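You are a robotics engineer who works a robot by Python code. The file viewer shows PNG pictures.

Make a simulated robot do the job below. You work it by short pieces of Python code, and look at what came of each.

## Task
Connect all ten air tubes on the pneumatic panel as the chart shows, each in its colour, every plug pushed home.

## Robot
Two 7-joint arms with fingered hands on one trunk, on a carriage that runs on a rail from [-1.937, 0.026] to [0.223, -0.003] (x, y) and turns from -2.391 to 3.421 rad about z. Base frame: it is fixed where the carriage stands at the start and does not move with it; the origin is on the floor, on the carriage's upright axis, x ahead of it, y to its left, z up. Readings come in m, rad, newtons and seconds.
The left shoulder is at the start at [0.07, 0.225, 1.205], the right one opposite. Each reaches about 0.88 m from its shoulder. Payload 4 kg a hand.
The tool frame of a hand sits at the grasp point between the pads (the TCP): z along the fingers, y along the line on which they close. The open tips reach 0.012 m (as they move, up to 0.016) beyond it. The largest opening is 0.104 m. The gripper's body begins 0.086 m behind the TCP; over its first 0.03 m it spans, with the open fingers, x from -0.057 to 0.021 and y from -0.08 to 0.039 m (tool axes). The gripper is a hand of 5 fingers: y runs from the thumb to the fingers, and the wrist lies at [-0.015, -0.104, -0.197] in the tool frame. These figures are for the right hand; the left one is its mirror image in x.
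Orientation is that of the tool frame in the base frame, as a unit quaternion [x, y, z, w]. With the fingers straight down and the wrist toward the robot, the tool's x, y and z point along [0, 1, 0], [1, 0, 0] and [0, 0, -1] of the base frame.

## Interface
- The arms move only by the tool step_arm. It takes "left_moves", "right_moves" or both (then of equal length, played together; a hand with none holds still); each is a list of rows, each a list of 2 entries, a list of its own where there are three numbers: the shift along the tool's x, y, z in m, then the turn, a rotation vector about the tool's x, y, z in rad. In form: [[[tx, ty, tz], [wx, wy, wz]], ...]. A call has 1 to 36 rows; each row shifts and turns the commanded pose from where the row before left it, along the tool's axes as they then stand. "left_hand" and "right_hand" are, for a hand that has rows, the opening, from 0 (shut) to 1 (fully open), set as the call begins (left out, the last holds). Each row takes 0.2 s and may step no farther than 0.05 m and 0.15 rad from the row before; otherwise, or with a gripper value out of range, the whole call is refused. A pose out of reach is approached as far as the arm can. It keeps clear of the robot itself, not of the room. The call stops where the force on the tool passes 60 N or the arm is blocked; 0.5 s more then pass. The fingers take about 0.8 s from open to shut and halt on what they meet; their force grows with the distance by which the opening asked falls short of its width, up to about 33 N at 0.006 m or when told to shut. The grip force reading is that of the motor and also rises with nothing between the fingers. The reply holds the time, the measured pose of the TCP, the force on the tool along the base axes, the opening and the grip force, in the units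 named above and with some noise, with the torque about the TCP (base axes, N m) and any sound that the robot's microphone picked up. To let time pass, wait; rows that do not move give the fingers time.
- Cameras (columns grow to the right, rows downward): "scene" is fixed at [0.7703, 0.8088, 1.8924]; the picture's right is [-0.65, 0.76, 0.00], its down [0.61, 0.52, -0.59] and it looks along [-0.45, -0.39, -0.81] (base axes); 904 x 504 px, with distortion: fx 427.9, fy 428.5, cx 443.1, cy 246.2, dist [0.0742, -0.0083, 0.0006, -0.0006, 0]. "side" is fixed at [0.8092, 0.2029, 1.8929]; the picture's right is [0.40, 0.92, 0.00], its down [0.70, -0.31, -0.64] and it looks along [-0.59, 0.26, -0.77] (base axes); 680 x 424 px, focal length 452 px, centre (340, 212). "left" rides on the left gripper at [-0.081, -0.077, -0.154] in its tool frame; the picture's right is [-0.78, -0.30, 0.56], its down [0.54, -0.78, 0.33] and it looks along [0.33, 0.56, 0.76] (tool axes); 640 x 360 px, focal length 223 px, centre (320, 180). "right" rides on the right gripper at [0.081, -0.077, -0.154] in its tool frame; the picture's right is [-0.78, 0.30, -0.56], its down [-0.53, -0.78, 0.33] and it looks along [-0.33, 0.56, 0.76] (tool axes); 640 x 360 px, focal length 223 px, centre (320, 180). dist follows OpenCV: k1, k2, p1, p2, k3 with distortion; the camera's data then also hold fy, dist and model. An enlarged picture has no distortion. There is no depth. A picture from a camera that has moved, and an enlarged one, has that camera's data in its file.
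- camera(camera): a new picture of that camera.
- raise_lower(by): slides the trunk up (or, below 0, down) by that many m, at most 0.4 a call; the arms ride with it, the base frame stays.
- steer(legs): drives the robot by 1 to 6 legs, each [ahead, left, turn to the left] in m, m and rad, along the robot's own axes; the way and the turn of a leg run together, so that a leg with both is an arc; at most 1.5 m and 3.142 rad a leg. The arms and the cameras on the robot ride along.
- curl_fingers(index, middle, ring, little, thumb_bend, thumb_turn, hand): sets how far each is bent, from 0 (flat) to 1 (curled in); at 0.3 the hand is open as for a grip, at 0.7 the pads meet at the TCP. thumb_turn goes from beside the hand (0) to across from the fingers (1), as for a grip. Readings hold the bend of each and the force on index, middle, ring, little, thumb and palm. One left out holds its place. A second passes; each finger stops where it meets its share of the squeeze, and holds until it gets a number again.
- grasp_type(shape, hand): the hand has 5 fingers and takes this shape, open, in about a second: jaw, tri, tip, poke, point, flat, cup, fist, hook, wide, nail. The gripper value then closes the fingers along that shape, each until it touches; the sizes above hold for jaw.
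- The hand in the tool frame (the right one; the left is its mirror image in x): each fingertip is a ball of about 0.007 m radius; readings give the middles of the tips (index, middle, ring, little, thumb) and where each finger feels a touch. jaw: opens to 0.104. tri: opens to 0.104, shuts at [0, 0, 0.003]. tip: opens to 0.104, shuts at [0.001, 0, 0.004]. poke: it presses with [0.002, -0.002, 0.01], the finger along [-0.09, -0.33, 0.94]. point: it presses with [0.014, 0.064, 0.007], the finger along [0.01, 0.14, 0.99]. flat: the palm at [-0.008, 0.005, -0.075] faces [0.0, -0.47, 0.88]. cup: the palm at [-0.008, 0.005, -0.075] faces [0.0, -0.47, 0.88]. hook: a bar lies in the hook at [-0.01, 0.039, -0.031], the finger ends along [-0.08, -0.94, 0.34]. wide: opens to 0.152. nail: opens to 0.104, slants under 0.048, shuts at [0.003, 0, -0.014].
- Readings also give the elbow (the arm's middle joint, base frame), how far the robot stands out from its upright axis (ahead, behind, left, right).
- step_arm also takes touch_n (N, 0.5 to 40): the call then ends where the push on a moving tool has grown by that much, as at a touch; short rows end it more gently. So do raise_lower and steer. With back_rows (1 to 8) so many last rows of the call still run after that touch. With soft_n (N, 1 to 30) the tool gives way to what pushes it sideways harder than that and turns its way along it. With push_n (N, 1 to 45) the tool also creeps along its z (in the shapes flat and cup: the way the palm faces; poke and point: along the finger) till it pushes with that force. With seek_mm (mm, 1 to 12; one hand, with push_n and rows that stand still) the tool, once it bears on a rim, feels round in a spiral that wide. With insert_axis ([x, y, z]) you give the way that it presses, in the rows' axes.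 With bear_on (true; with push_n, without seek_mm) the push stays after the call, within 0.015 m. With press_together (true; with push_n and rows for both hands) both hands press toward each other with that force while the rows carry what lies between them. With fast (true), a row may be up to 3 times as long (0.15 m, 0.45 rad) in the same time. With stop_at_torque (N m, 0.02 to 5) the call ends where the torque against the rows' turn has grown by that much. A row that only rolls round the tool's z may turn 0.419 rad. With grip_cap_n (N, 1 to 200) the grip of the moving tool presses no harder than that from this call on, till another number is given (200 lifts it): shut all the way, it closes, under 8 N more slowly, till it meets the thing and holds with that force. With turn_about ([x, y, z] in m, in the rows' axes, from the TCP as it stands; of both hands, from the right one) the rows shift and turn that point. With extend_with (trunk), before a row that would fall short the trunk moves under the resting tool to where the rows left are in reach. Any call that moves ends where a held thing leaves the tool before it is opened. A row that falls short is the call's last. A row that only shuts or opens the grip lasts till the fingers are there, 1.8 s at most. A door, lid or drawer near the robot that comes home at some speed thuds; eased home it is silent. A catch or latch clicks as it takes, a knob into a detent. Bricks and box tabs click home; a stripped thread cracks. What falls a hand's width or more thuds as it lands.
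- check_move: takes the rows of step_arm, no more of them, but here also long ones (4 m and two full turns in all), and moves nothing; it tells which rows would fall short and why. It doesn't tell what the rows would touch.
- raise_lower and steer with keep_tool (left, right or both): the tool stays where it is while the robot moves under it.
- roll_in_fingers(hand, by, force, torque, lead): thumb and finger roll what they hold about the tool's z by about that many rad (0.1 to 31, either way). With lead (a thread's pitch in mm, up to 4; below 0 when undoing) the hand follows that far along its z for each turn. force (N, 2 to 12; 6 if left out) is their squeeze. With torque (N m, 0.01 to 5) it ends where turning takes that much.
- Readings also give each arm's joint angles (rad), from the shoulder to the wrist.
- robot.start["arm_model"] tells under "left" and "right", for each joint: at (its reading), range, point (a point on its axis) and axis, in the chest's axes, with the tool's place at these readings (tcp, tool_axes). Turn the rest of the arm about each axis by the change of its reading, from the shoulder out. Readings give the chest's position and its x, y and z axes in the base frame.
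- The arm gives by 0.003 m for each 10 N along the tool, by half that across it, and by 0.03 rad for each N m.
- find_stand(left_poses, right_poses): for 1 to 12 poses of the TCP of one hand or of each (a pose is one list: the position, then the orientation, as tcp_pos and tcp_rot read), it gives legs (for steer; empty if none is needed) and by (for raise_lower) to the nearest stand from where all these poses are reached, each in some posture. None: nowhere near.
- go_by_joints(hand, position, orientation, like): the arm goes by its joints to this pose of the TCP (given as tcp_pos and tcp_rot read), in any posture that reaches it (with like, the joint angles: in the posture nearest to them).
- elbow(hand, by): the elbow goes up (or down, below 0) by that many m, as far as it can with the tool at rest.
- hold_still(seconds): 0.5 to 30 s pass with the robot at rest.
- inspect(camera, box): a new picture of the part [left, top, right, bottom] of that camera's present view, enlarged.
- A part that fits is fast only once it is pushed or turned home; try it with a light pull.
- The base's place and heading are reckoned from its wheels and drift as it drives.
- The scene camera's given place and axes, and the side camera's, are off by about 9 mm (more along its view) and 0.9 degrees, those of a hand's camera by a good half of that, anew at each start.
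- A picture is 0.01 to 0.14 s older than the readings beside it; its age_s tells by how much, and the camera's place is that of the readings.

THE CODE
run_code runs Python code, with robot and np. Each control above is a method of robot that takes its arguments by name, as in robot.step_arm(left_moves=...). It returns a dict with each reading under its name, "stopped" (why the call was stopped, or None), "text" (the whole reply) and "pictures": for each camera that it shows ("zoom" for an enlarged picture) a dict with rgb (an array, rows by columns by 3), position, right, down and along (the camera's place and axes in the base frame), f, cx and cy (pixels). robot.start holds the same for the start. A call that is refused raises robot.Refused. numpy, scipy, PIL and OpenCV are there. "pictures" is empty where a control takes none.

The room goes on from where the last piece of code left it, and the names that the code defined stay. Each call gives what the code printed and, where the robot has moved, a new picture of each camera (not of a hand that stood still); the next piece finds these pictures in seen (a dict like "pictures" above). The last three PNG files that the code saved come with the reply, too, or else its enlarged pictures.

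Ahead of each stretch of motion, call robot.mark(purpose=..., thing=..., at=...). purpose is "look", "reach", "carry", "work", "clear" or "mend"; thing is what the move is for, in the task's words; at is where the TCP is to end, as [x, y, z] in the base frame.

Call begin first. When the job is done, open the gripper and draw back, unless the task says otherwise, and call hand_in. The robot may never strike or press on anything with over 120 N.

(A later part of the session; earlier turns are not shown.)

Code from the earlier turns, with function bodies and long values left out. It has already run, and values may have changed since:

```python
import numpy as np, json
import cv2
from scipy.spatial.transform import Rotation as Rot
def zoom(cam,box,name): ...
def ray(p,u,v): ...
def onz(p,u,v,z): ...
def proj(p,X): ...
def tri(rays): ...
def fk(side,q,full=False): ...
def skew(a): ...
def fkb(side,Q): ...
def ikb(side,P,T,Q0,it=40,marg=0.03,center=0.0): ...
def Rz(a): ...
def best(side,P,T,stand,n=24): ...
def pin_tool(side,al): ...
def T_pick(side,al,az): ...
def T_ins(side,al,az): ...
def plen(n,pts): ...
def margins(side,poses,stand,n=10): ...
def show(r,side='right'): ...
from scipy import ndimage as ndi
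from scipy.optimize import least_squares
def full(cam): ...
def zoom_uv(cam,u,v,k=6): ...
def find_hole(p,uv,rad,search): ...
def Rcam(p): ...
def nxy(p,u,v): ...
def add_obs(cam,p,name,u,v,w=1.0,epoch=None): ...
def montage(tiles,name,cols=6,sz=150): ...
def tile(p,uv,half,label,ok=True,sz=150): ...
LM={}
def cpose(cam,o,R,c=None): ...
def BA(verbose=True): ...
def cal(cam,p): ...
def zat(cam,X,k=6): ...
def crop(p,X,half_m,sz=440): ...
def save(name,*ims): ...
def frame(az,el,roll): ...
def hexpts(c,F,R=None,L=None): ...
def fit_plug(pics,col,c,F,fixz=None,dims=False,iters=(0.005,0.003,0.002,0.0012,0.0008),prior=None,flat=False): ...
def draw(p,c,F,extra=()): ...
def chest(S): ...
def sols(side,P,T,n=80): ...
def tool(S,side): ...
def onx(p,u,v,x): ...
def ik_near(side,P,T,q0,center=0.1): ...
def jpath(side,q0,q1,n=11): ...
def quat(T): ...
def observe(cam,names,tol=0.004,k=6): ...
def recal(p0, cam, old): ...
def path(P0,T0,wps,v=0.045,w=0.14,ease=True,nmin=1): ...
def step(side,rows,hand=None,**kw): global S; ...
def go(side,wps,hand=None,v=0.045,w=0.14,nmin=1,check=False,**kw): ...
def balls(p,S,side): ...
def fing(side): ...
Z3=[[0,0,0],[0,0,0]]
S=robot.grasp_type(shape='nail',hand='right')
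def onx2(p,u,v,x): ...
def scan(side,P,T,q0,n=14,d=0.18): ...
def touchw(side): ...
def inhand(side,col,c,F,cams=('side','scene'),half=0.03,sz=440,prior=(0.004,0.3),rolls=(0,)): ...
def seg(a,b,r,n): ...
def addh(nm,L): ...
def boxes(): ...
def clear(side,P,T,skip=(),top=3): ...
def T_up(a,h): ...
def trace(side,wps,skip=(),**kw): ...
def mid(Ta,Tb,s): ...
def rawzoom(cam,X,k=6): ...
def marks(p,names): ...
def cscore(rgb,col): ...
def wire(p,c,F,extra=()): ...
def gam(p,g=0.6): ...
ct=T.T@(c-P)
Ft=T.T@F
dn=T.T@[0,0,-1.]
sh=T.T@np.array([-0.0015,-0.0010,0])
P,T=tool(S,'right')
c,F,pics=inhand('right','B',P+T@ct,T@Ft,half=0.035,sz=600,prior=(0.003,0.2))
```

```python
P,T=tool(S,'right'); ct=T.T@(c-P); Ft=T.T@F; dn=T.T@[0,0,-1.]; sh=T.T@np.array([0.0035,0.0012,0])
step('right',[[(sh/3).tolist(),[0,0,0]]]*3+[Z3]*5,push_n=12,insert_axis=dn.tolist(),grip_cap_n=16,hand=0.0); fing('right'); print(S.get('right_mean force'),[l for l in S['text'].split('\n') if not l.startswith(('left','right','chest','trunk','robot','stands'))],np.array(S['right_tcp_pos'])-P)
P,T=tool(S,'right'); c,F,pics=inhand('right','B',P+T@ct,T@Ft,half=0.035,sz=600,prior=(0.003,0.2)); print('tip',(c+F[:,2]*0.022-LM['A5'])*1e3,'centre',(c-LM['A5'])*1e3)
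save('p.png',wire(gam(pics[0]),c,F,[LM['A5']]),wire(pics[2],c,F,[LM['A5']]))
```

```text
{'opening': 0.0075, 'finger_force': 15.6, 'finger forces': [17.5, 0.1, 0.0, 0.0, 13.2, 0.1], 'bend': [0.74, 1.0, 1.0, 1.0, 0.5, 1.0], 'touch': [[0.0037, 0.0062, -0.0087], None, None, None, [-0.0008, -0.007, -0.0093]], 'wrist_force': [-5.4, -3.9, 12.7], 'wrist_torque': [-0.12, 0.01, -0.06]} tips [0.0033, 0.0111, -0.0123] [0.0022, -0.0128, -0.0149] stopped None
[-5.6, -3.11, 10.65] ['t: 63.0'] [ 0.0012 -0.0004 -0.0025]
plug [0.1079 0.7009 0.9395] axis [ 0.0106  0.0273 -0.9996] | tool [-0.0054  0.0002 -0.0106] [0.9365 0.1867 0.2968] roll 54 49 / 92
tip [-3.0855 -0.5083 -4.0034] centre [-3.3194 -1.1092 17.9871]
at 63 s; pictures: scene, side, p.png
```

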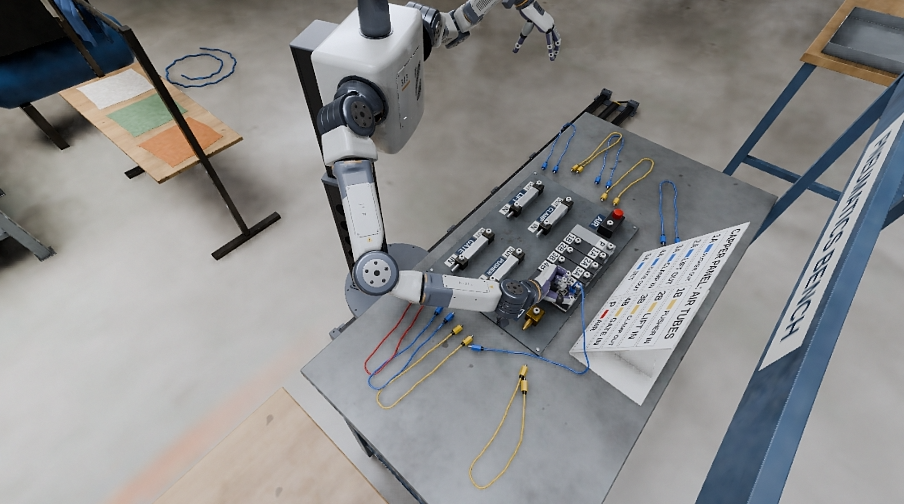

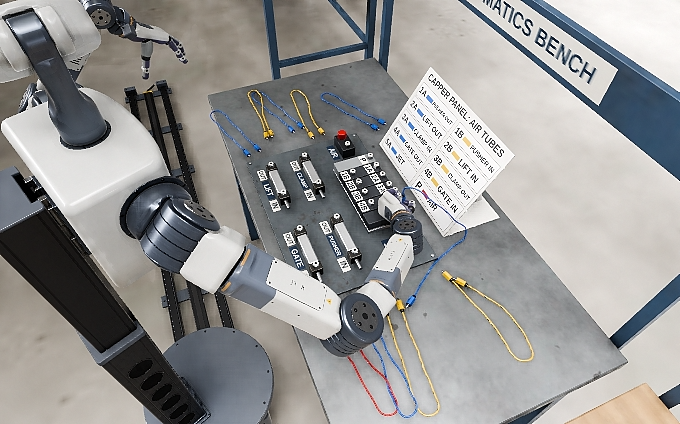

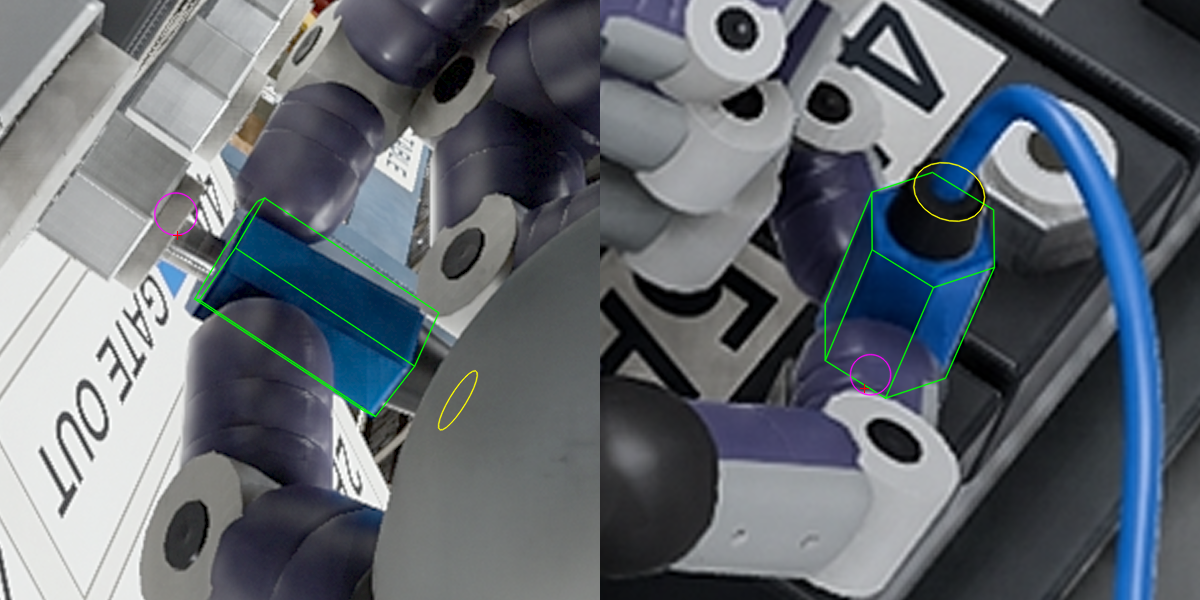

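```python
import inspect as _i
def fit_plug(pics,col,c,F,fixz=None,iters=(0.004,0.003,0.002,0.0012,0.0008),prior=None,flat=False,extra=None):
    sc=[ndi.gaussian_filter(cscore(p['rgb'],col),0.7) for p in pics]; c=np.array(c,float); c0=c.copy(); F0=F.copy()
    for rng in iters:
        EE=[]
        for p,s in zip(pics,sc):
            E=[]; uv=proj(p,hexpts(c,F)); ppm=p['f']/((c-p['position'])@p['along'])
            h=cv2.convexHull(uv.astype(np.float32),returnPoints=False).ravel(); mid_=uv.mean(0); ts=np.arange(-rng*ppm-2,rng*ppm+2,0.5)
            for i,j in zip(h,np.roll(h,-1)):
                d=uv[j]-uv[i]; ln=np.linalg.norm(d); n=np.array([d[1],-d[0]])/max(ln,1e-6)
                if n@(uv[i]-mid_)<0: n=-n
                m=int(ln/ppm/0.001)
                for t in (np.arange(m)+0.5)/max(m,1):
                    q=uv[i]+t*d; pts=q+ts[:,None]*n
                    if pts.min()<1 or pts[:,0].max()>s.shape[1]-1 or pts[:,1].max()>s.shape[0]-1: continue
                    v=ndi.map_coordinates(s,[pts[:,1]-0.5,pts[:,0]-0.5],order=1); k=np.nonzero((v[:-1]>0.5)&(v[1:]<=0.5))[0]
                    if len(k)==0: continue
                    k=k[np.argmin(np.abs(ts[k]))]; tt=ts[k]+0.5*(v[k]-0.5)/(v[k]-v[k+1]); E.append((i,j,t,*(q+tt*n),*n,ppm))
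            EE.append(np.array(E,float).reshape(-1,8))
        N=sum(len(a) for a in EE)
        if N<8: return c,F,dict(n=0,good=0)
        def res(x):
            cc=c+x[:3]; FF=F@Rot.from_rotvec(x[3:6]*50).as_matrix(); H=hexpts(cc,FF); out=[]
            for p,a in zip(pics,EE):
                uv=proj(p,H); q=uv[a[:,0].astype(int)]*(1-a[:,2:3])+uv[a[:,1].astype(int)]*a[:,2:3]
                e=((q-a[:,3:5])*a[:,5:7]).sum(1)/a[:,7]/(rng/4); k=np.where(e>0,3,0.4)
                out.append(np.sign(e)*np.sqrt(np.log1p(e*e*k)/k))
            pr=[]
            if fixz is not None: pr.append((cc[2]-fixz)/3e-5)
            if flat: pr+= [FF[2,2]/0.002,FF[2,0]/0.01]
            sp,sr=prior or (0.01,0.5)
            pr+=list((cc-c0)/sp)+list(Rot.from_matrix(F0.T@FF).as_rotvec()/[sr,sr,max(sr,0.4)])
            if extra is not None: pr+=list(extra(cc,FF))
            return np.r_[np.concatenate(out),pr]
        s_=least_squares(res,np.zeros(6),x_scale=1e-3,max_nfev=12); x=s_.x
        c=c+x[:3];F=F@Rot.from_rotvec(x[3:6]*50).as_matrix()
    e=s_.fun[:N]
    return c,F,dict(n=N,good=int((np.abs(e)<0.8).sum()))
def pt_res(p,X,uv,sig=0.0002): return (proj(p,X)-uv)*((X-p['position'])@p['along'])/p['f']/sig
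pics=[crop(zat('right',c,4),c,0.03,600),crop(zat('scene',c),c,0.03,600),crop(zat('side',c),c,0.03,600)]
port=LM['A5']; ex=lambda c,F:((c+F[:,2]*0.018-port)[:2]/0.0002)
res=[fit_plug(pics,'B',port+[0,0,0.018],T@Ft@Rz(r),prior=(0.003,0.2),extra=ex) for r in (0,0.25,-0.25,0.5)]
for c1_,F1_,i in res: print((c1_-port)*1e3,F1_[:,2],T.T@F1_[:,2],i)
c,F,i=max(res,key=lambda r:r[2]['good']); print(T[:,1],P+T@[0.081,-0.077,-0.154])
save('p.png',wire(gam(pics[0]),c,F,[port]),gam(pics[0])); save('q.png',wire(pics[1],c,F,[port]),wire(pics[2],c,F,[port]))
```

```text
[-2.405  -0.9267 18.4501] [ 0.1286  0.0531 -0.9903] [0.9641 0.0768 0.2542] {'n': 101, 'good': 46}
[-2.2642 -0.8992 18.3833] [ 0.1187  0.0489 -0.9917] [0.9626 0.0873 0.2563] {'n': 96, 'good': 40}
[-2.4178 -0.9068 18.469 ] [ 0.1287  0.0517 -0.9903] [0.9643 0.0775 0.2531] {'n': 105, 'good': 46}
[-3.3163 -1.0443 18.5642] [ 0.1806  0.0665 -0.9813] [0.9715 0.026  0.2358] {'n': 81, 'good': 33}
[-0.7896 -0.5762 -0.2109] [0.2716 0.6196 0.9151]
at 63 s; pictures: p.png, q.png
```

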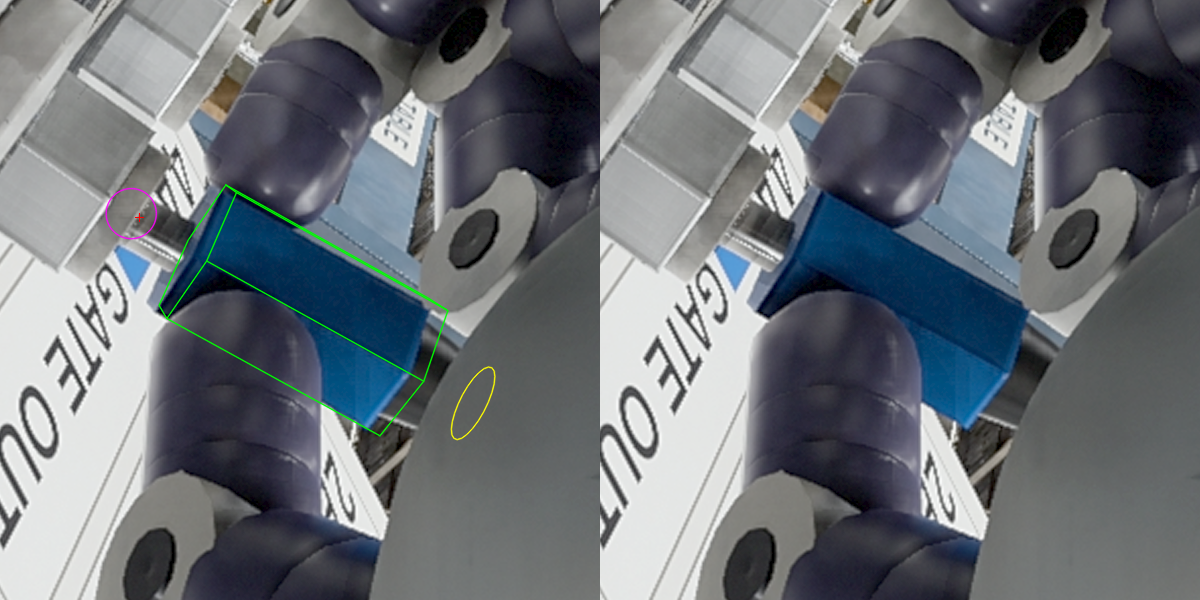

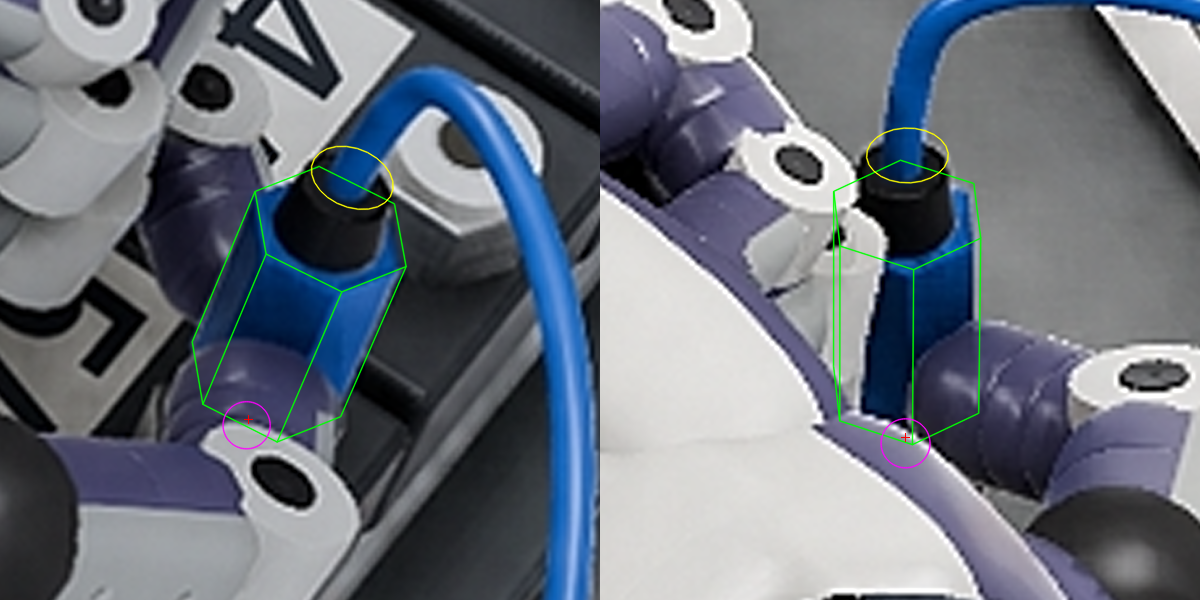

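```python
def msgs(): return [l for l in S['text'].split('\n') if not l.startswith(('left','right','chest','trunk','robot','stands','t:'))]
P,T=tool(S,'right'); ct=T.T@(c-P); Ft=T.T@F
a=np.array([0.965,0.03,0.26]); Tv=T_up(a,np.arctan2(T[1,2],T[0,2])); rv=Rot.from_matrix(T.T@Tv).as_rotvec(); piv=T.T@(port-P); print(np.degrees(rv),clear('right',port-Tv@piv+[0,0,-0.007],Tv,skip=('A5',)))
dn=Tv.T@[0,0,-1.]; sh=T.T@np.array([-0.0015,-0.0008,0])
step('right',[[(sh/4).tolist(),(rv/4).tolist()]]*4+[Z3]*5,push_n=10,insert_axis=dn.tolist(),turn_about=piv.tolist()); fing('right'); print(S.get('right_mean force'),msgs(),np.array(S['right_tcp_pos'])-P)
P,T=tool(S,'right'); c=P+T@ct; F=T@Ft
pics=[crop(zat('right',c,4),c,0.03,440),crop(zat('scene',c),c,0.03,440),crop(zat('side',c),c,0.03,440)]
c,F,i=fit_plug(pics,'B',c,F,prior=(0.003,0.2),extra=ex); print((c-port)*1e3,F[:,2],T.T@F[:,2],i)
save('p.png',wire(gam(pics[0]),c,F,[port]),wire(pics[1],c,F,[port]),wire(pics[2],c,F,[port]))
```

```text
[ 0.1523 -1.199  10.9131] [(-10, 'cam', 'plate'), (1, 'idx', 'manifold'), (2, 'thumb', 'manifold')]
{'opening': 0.0074, 'finger_force': 15.6, 'finger forces': [15.5, 0.0, 0.0, 0.0, 12.7, 0.0], 'bend': [0.74, 1.0, 1.0, 1.0, 0.5, 1.0], 'touch': [[0.004, 0.0061, -0.0091], None, None, None, [0.0016, -0.0078, -0.0085]], 'wrist_force': [-2.4, -1.1, 9.7], 'wrist_torque': [-0.09, -0.04, -0.05]} tips [0.0033, 0.0111, -0.0123] [0.0028, -0.0127, -0.0158] stopped None
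[-2.64, -0.77, 9.07] [] [ 0.0038  0.0005 -0.0004]
[ 0.3818  0.2988 17.1153] [-0.0328 -0.0159 -0.9993] [0.9611 0.0738 0.2661] {'n': 108, 'good': 62}
at 65 s; pictures: scene, right, side, p.png
```

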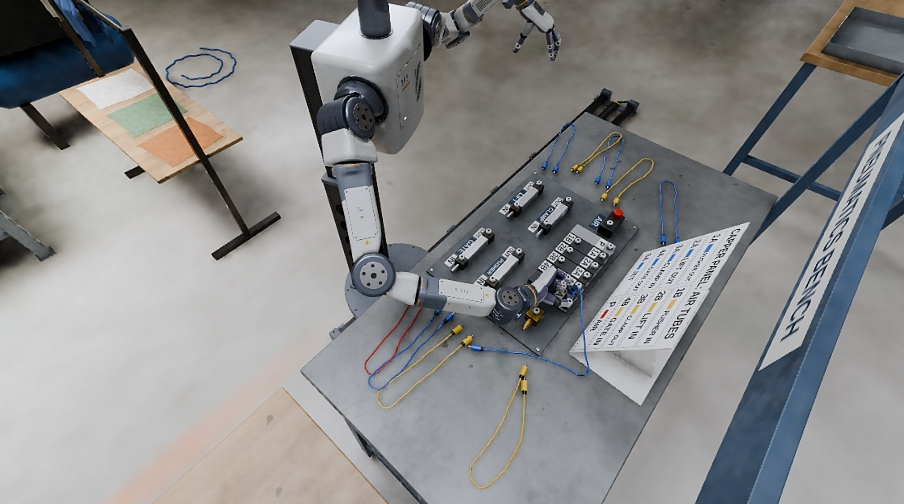

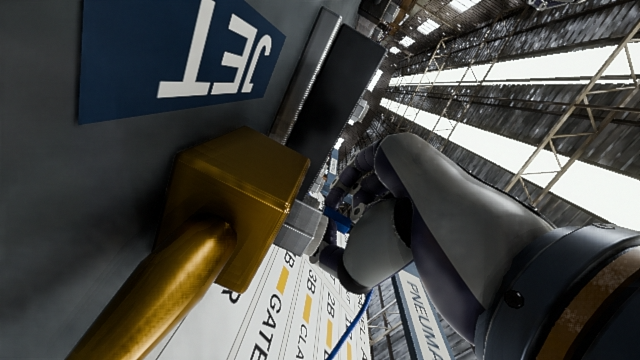

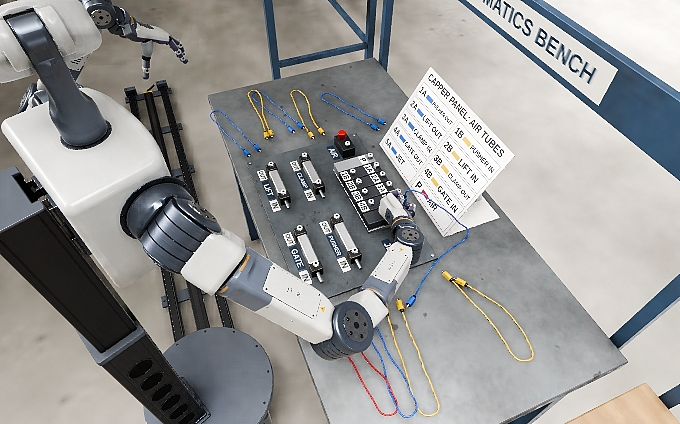

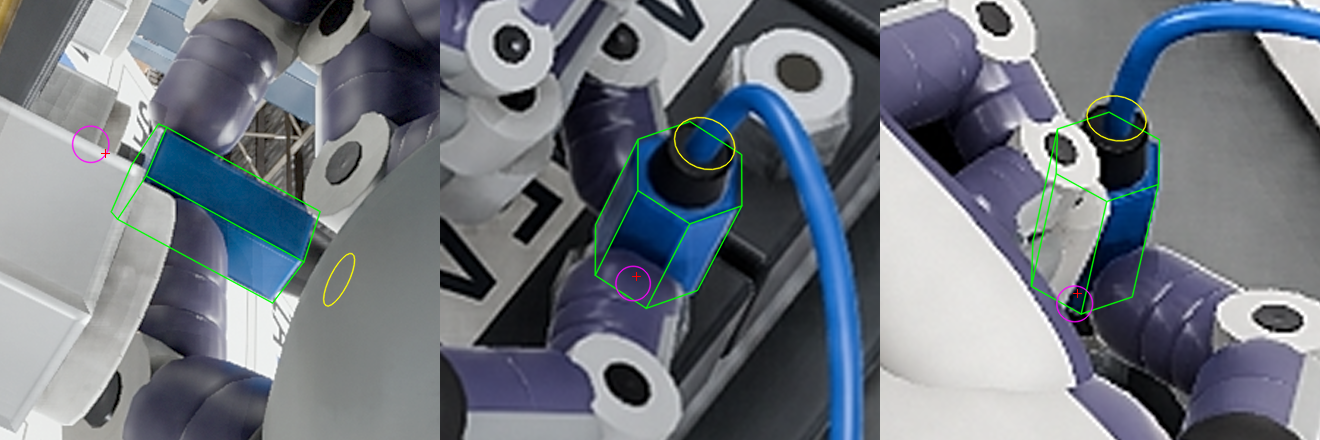

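```python
P,T=tool(S,'right'); h=np.arctan2(T[1,2],T[0,2]); PN=np.array([0.003,-0.001,-0.012])
Tq=T_ins('right',np.radians(55),h); Pq=port+[0,0,0.039]-Tq@PN
print(clear('right',Pq,Tq,skip=('A5',)),clear('right',Pq-[0,0,0.014],Tq,skip=('A5',)))
step('right',[[(T.T@[-0.0005,0,0.0008]).tolist(),[0,0,0]],Z3,Z3],hand=0.22); fing('right')
P,T=tool(S,'right'); x0=P+T@PN
go('right',[(port+[0,0,0.026]-mid(T,Tq,0.3)@PN,mid(T,Tq,0.3)),(Pq,Tq)],v=0.01,w=0.09); fing('right')
pics=[crop(zat('right',c,3),c+[0,0,0.004],0.035,440),crop(zat('scene',c),c,0.035,440),crop(zat('side',c),c,0.035,440)]
c,F,i=fit_plug(pics,'B',c,F,prior=(0.003,0.2),extra=ex); print((c-port)*1e3,F[:,2],i); touchw('right')
save('p.png',wire(gam(pics[0]),c,F,[port]),wire(pics[1],c,F,[port]),wire(pics[2],c,F,[port]))
```

```text
[(35, 'idx', 'A4'), (38, 'thumb', 'manifold'), (39, 'idx', 'manifold')] [(22, 'idx', 'A4'), (24, 'thumb', 'manifold'), (25, 'idx', 'manifold')]
{'opening': 0.024, 'finger_force': 0.1, 'finger forces': [0.0, 0.0, 0.0, 0.1, 0.0, 0.0], 'bend': [0.72, 0.93, 0.95, 0.96, 0.5, 1.0], 'touch': None, 'wrist_force': [-0.9, 0.0, 0.5], 'wrist_torque': [0.01, -0.01, -0.02]} tips [0.0021, 0.0189, -0.014] [0.0033, -0.0202, -0.0155] stopped None
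go 6 rows; stopped None err mm [ 1.2 -1.2 -0.3] deg [-0.2  0.1  0.2] F [-0.2, -0.3, -0.5] open 0.024 q [ 0.91  0.9  -1.22  1.35 -0.87  0.53  0.73]
{'opening': 0.024, 'finger_force': 0.1, 'finger forces': [0.0, 0.0, 0.1, 0.0, 0.1, 0.1], 'bend': [0.72, 0.93, 0.95, 0.96, 0.5, 1.0], 'touch': None, 'wrist_force': [-0.2, -0.3, -0.5], 'wrist_torque': [0.0, 0.01, -0.01]} tips [0.0021, 0.0189, -0.014] [0.0033, -0.0202, -0.0155] stopped None
[ 0.3395  1.1399 16.5132] [-0.0144 -0.0535 -0.9985] {'n': 95, 'good': 63}
P [0.1054 0.7101 0.9558] tips [0.0961 0.6893 0.9622 0.1303 0.7085 0.962 ] touch []
at 69 s; pictures: scene, right, side, p.png
```

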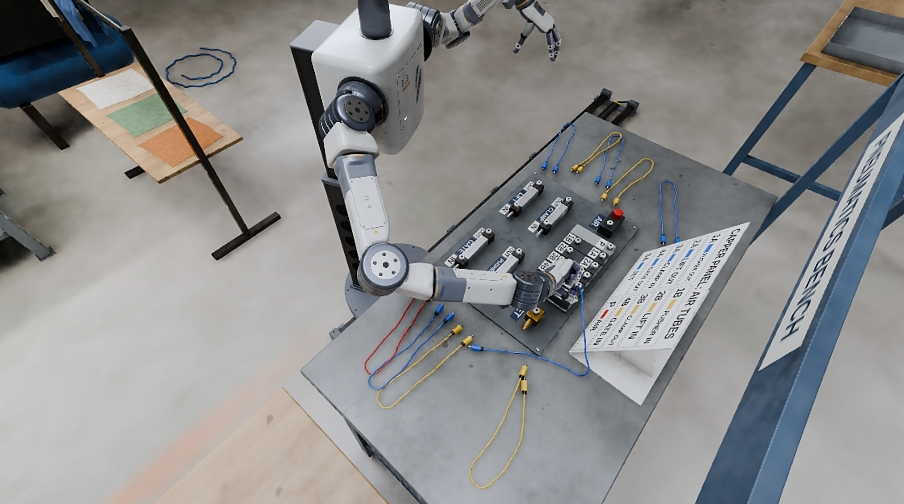

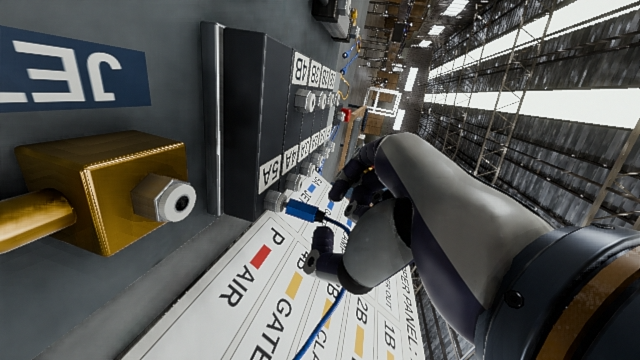

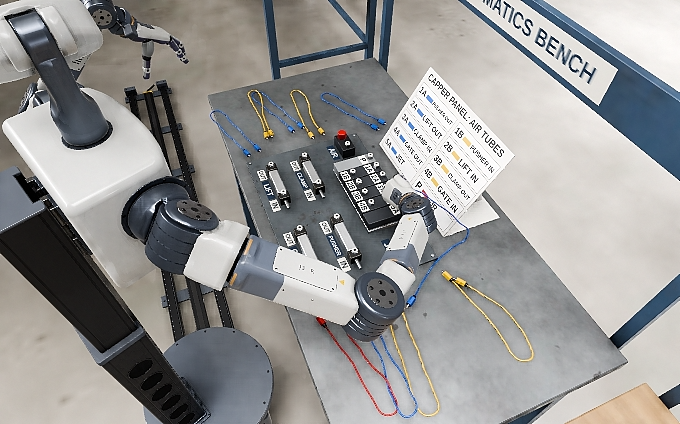

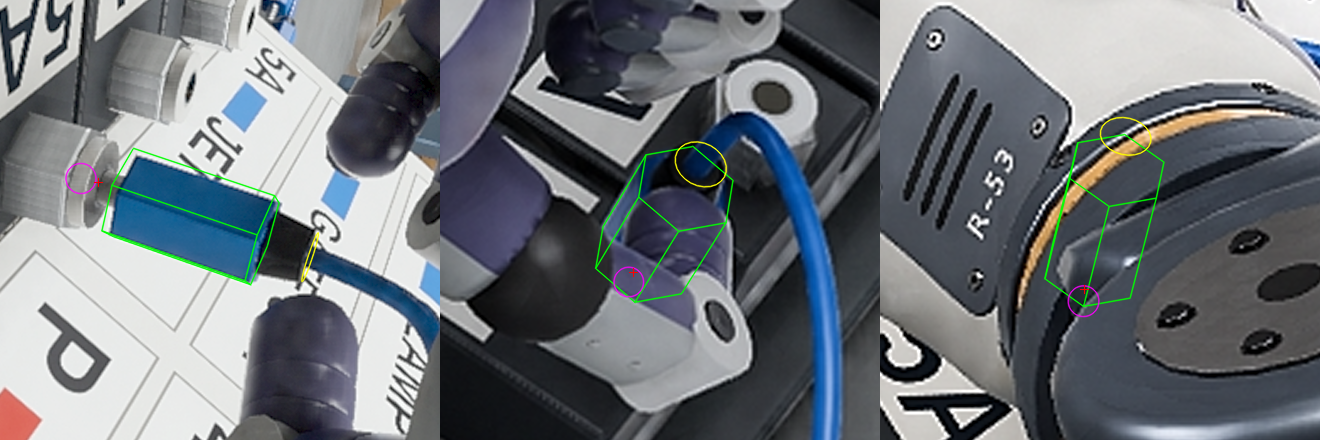

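```python
P,T=tool(S,'right'); PN=np.array([0.003,-0.001,-0.0135]); top=port+[0.0003,0.0012,0.036]
go('right',[(top-T@PN,T)],v=0.003,nmin=2)
step('right',[Z3]*7,hand=0.0,grip_cap_n=5); fing('right'); touchw('right')
pics=[crop(zat('right',c,3),c+[0,0,0.004],0.035,440),crop(zat('scene',c),c,0.035,440)]
c,F,i=fit_plug(pics,'B',c,F,prior=(0.003,0.2),extra=ex); print((c-port)*1e3,F[:,2],i)
save('p.png',gam(pics[0]),pics[1])
```

```text
go 3 rows; stopped None err mm [-0.5  1.4  1.2] deg [0. 0. 0.] F [0.4, 0.7, -0.6] open 0.024 q [ 0.91  0.88 -1.21  1.32 -0.86  0.54  0.71]
{'opening': 0.0045, 'finger_force': 3.1, 'finger forces': [3.2, 0.0, 0.0, 0.0, 2.9, 0.0], 'bend': [0.75, 0.97, 0.99, 1.0, 0.5, 1.0], 'touch': [[0.0037, 0.0036, -0.0116], None, None, None, [0.0045, -0.0073, -0.0136]], 'wrist_force': [0.3, 0.1, 1.5], 'wrist_torque': [-0.01, -0.01, -0.01]} tips [0.0037, 0.008, -0.0136] [0.0015, -0.013, -0.0154] stopped None
P [0.1035 0.7147 0.9536] tips [0.1038 0.6992 0.9584 0.1217 0.7102 0.9612] touch [[0.1066, 0.703, 0.9573], None, None, None, [0.117, 0.707, 0.9577]]
[-0.8567  1.3979 15.3717] [ 0.0481 -0.0778 -0.9958] {'n': 89, 'good': 63}
at 72 s; pictures: scene, right, side, p.png
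```

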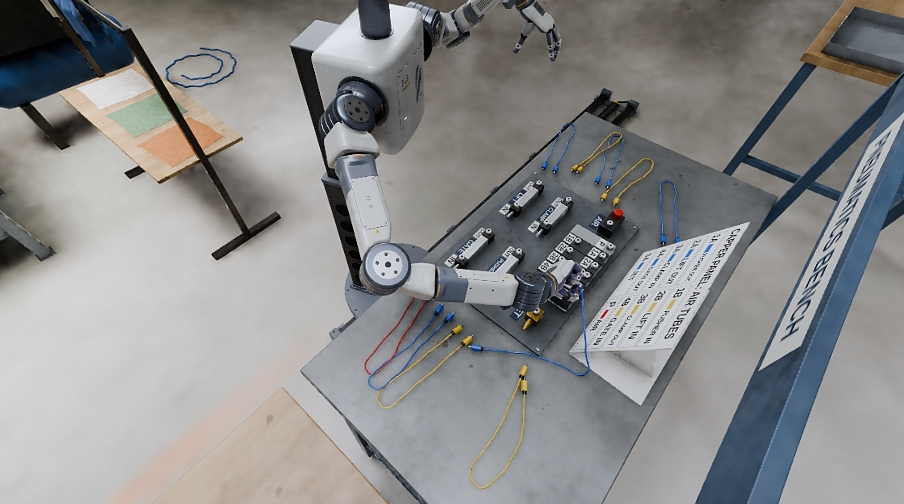

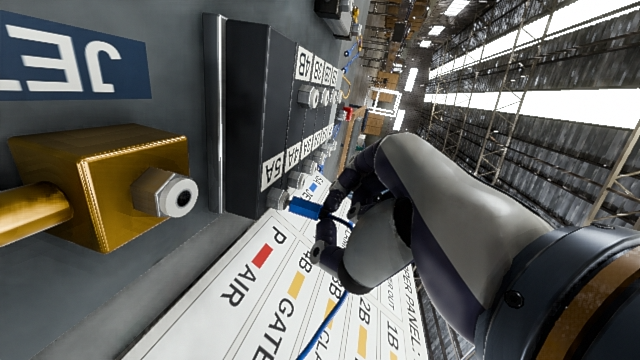

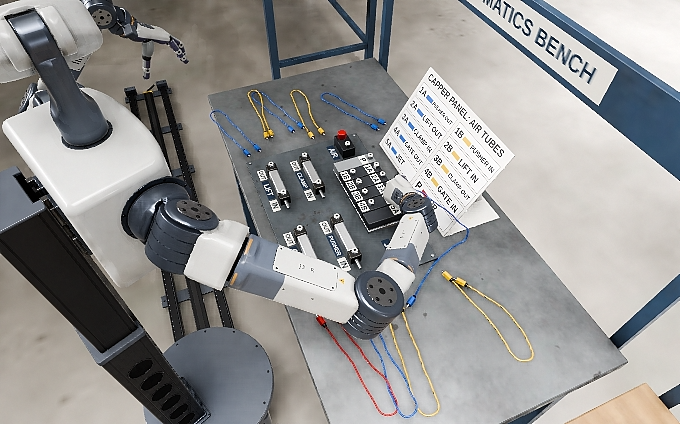

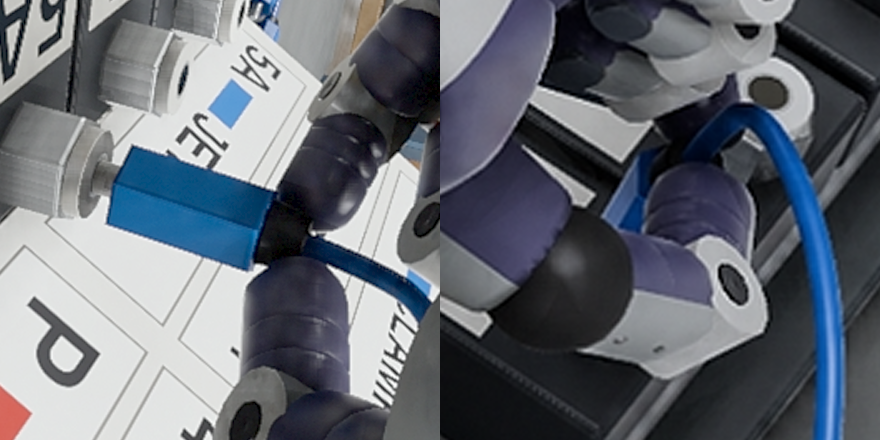

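```python
P,T=tool(S,'right'); dn=T.T@[0,0,-1.]; P0=P.copy()
step('right',[[(T.T@[0,-0.0012,0]).tolist(),[0,0,0]]]*2+[Z3]*5,push_n=13,insert_axis=dn.tolist(),grip_cap_n=10,hand=0.0); fing('right'); print(S.get('right_mean force'),msgs(),np.array(S['right_tcp_pos'])-P0)
pics=[crop(zat('right',c,3),c+[0,0,0.004],0.035,600),crop(zat('scene',c),c,0.035,600)]
c,F,i=fit_plug(pics,'B',c-[0,0,0.001],F,prior=(0.003,0.2),extra=ex); print((c-port)*1e3,F[:,2],i)
save('p.png',gam(pics[0]),pics[1])
```

```text
{'opening': 0.005, 'finger_force': 10.3, 'finger forces': [13.1, 0.0, 0.1, 0.0, 8.0, 0.0], 'bend': [0.75, 1.0, 1.0, 1.0, 0.5, 1.0], 'touch': [[0.0072, 0.0035, -0.013], None, None, None, [0.0054, -0.0065, -0.0131]], 'wrist_force': [-1.8, -0.1, 12.4], 'wrist_torque': [-0.17, -0.08, -0.01]} tips [0.0037, 0.0075, -0.0137] [0.0011, -0.012, -0.0155] stopped None
[-1.28, 0.0, 9.81] [] [-0.0016 -0.0037 -0.0052]
[-1.2748 -1.2107 15.486 ] [ 0.0634  0.0683 -0.9956] {'n': 86, 'good': 56}
at 74 s; pictures: scene, right, side, p.png
```

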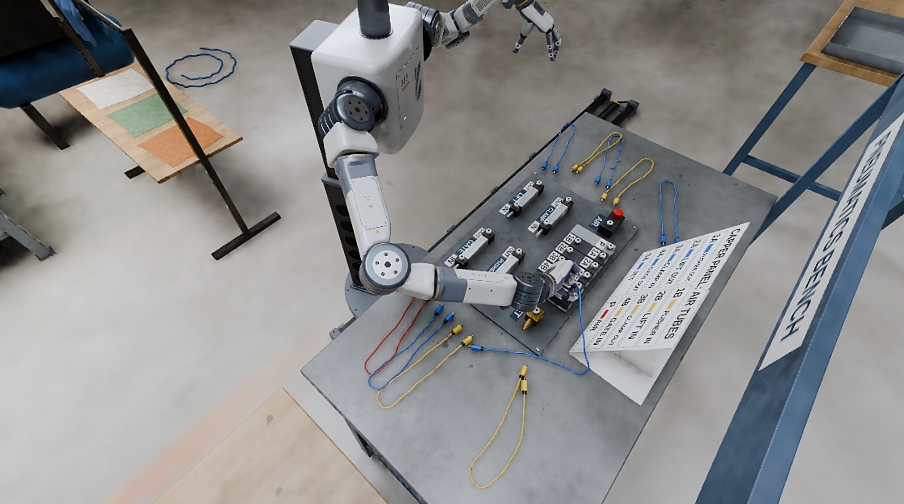

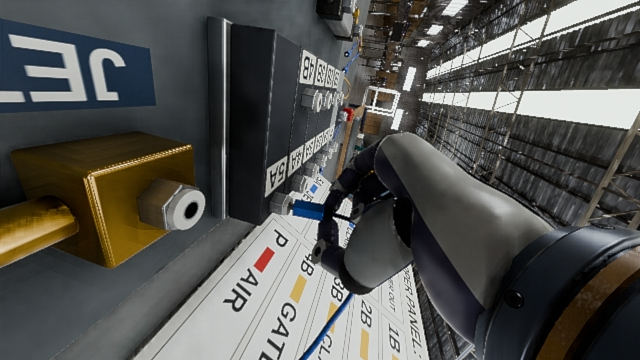

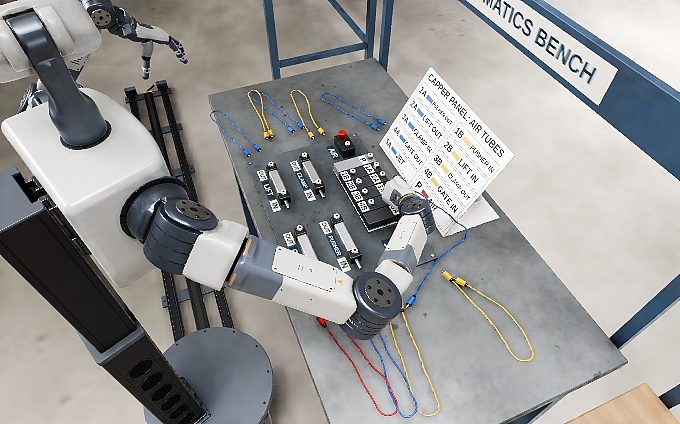

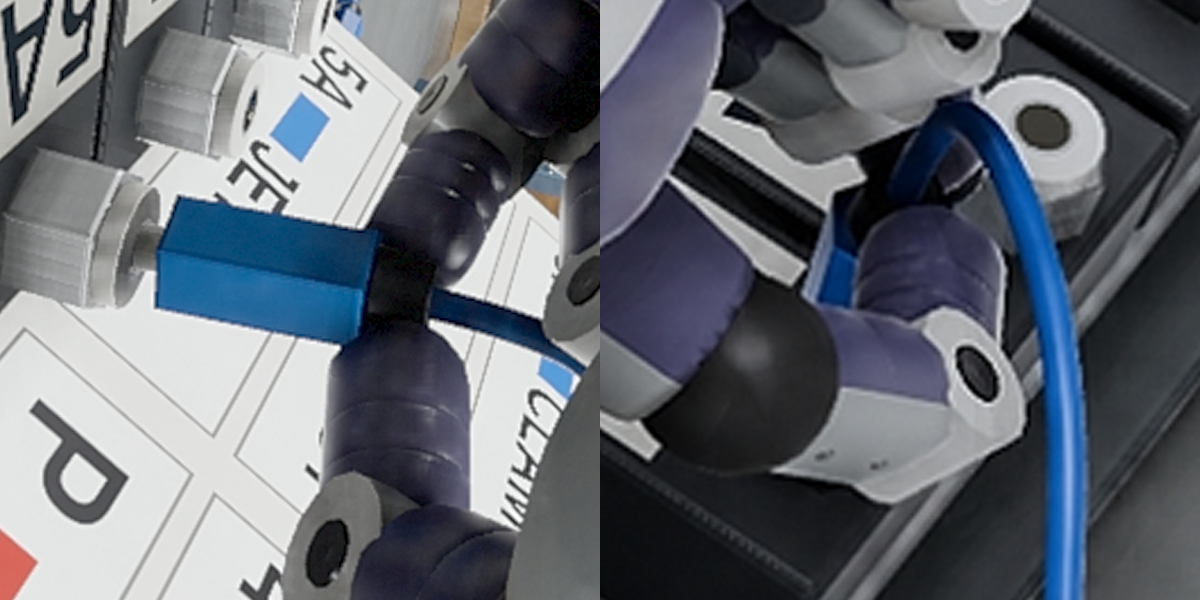

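```python
P,T=tool(S,'right'); dn=T.T@[0,0,-1.]; P0=P.copy()
step('right',[[(T.T@[0.001,0.001,0]).tolist(),[0,0,0]]]*2+[Z3]*6,push_n=20,insert_axis=dn.tolist(),grip_cap_n=14,hand=0.0); fing('right'); print(S.get('right_mean force'),msgs(),np.array(S['right_tcp_pos'])-P0)
pics=[crop(zat('right',c,3),c+[0,0,0.002],0.035,600),crop(zat('scene',c),c,0.035,600)]
c,F,i=fit_plug(pics,'B',c-[0,0,0.002],F,prior=(0.003,0.2),extra=ex); print((c-port)*1e3,F[:,2],i)
save('p.png',gam(pics[0]),pics[1])
```

```text
{'opening': 0.0051, 'finger_force': 13.9, 'finger forces': [21.7, 0.0, 0.1, 0.1, 11.3, 0.0], 'bend': [0.75, 1.0, 1.0, 1.0, 0.5, 1.0], 'touch': [[0.0078, 0.0046, -0.0131], None, None, None, [0.0052, -0.0066, -0.014]], 'wrist_force': [-4.4, 0.7, 20.1], 'wrist_torque': [-0.33, -0.06, -0.09]} tips [0.0037, 0.0075, -0.0137] [0.0018, -0.0109, -0.0157] stopped None
[-3.93, 0.53, 17.1] ['heard: snap'] [ 0.0003  0.0026 -0.005 ]
[-1.232  -0.3313 12.1786] [ 0.0745  0.004  -0.9972] {'n': 83, 'good': 58}
at 75 s; pictures: scene, right, side, p.png
```

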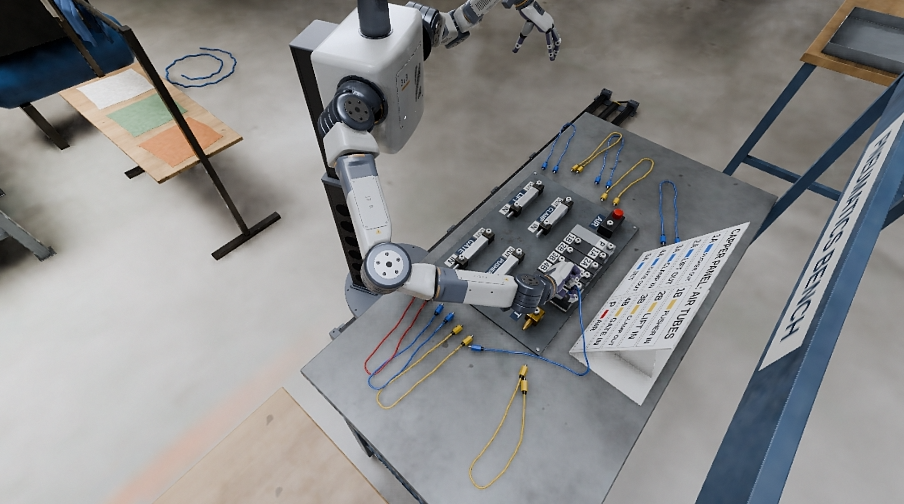

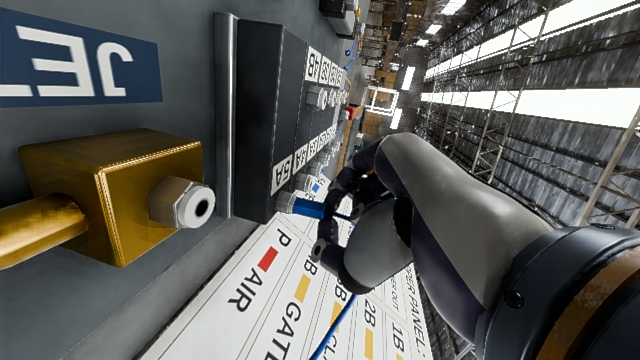

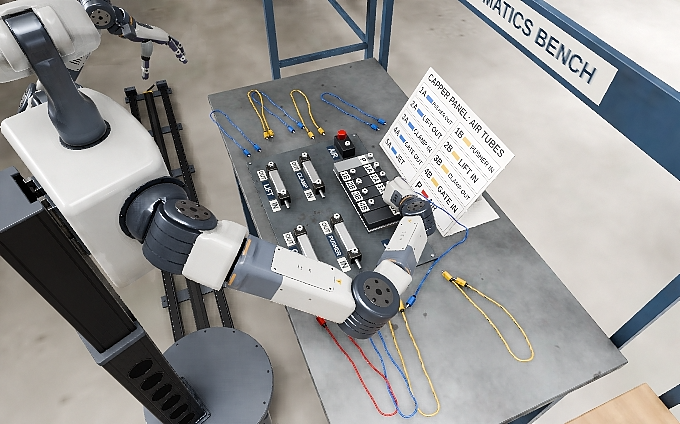

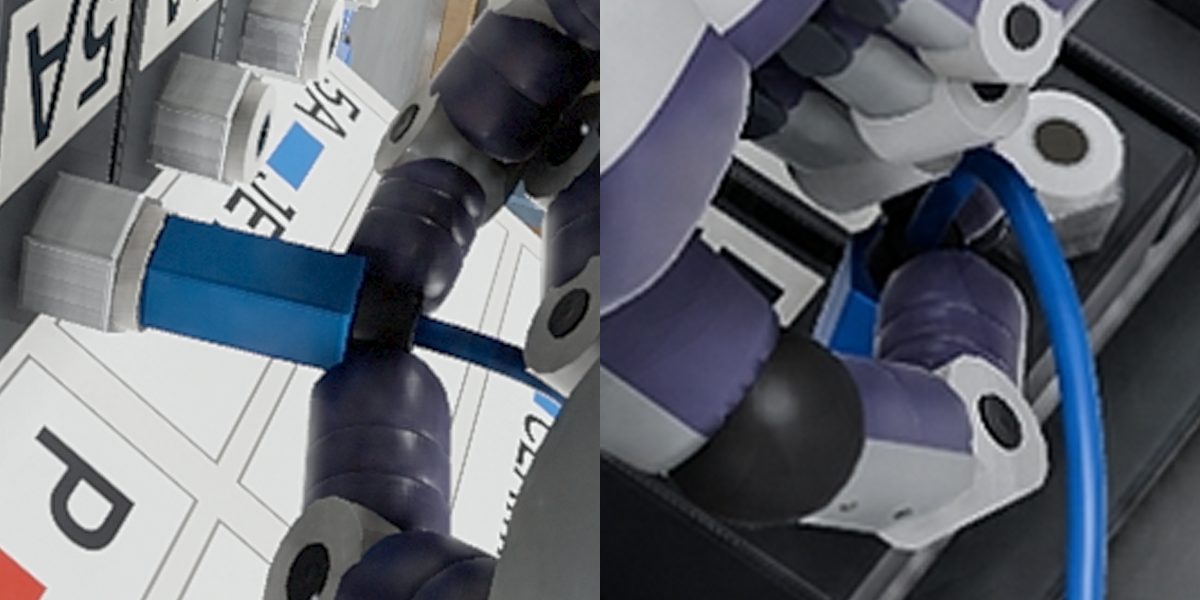

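```python
robot.mark(purpose='work',thing='light pull on blue plug in 5A',at=(np.array(S['right_tcp_pos'])+[0,0,0.003]).round(3).tolist())
P,T=tool(S,'right'); P0=P.copy(); up=T.T@[0,0,1.]
step('right',[[(up*0.0015+T.T@[-0.0002,0,0]).tolist(),[0,0,0]]]*5+[Z3]*2); fing('right'); print(S.get('right_mean force'),msgs(),np.array(S['right_tcp_pos'])-P0)
pics=[crop(zat('right',c,3),c+[0,0,0.002],0.035,600),crop(zat('scene',c),c,0.035,600)]
c,F,i=fit_plug(pics,'B',c,F,prior=(0.003,0.2),extra=ex); print((c-port)*1e3,F[:,2],i)
X=np.array([0.35,0.66,0.865]); save('p.png',gam(pics[0]),crop(zat('scene',X,3),X,0.13,600))
```

```text
{'opening': 0.0046, 'finger_force': 14.2, 'finger forces': [16.0, 0.1, 0.0, 0.0, 10.1, 0.1], 'bend': [0.75, 1.0, 1.0, 1.0, 0.5, 1.0], 'touch': [[0.0084, 0.004, -0.0128], None, None, None, [0.0049, -0.0068, -0.0143]], 'wrist_force': [-2.9, 0.9, 7.4], 'wrist_torque': [-0.13, -0.02, -0.02]} tips [0.0053, 0.0075, -0.014] [0.0018, -0.0109, -0.0157] stopped None
[-3.28, 0.98, 9.03] [] [ 0.0004 -0.0011  0.0018]
[-0.2854  0.0598 11.3928] [ 0.028   0.0165 -0.9995] {'n': 79, 'good': 59}
at 77 s; pictures: scene, side, p.png
```

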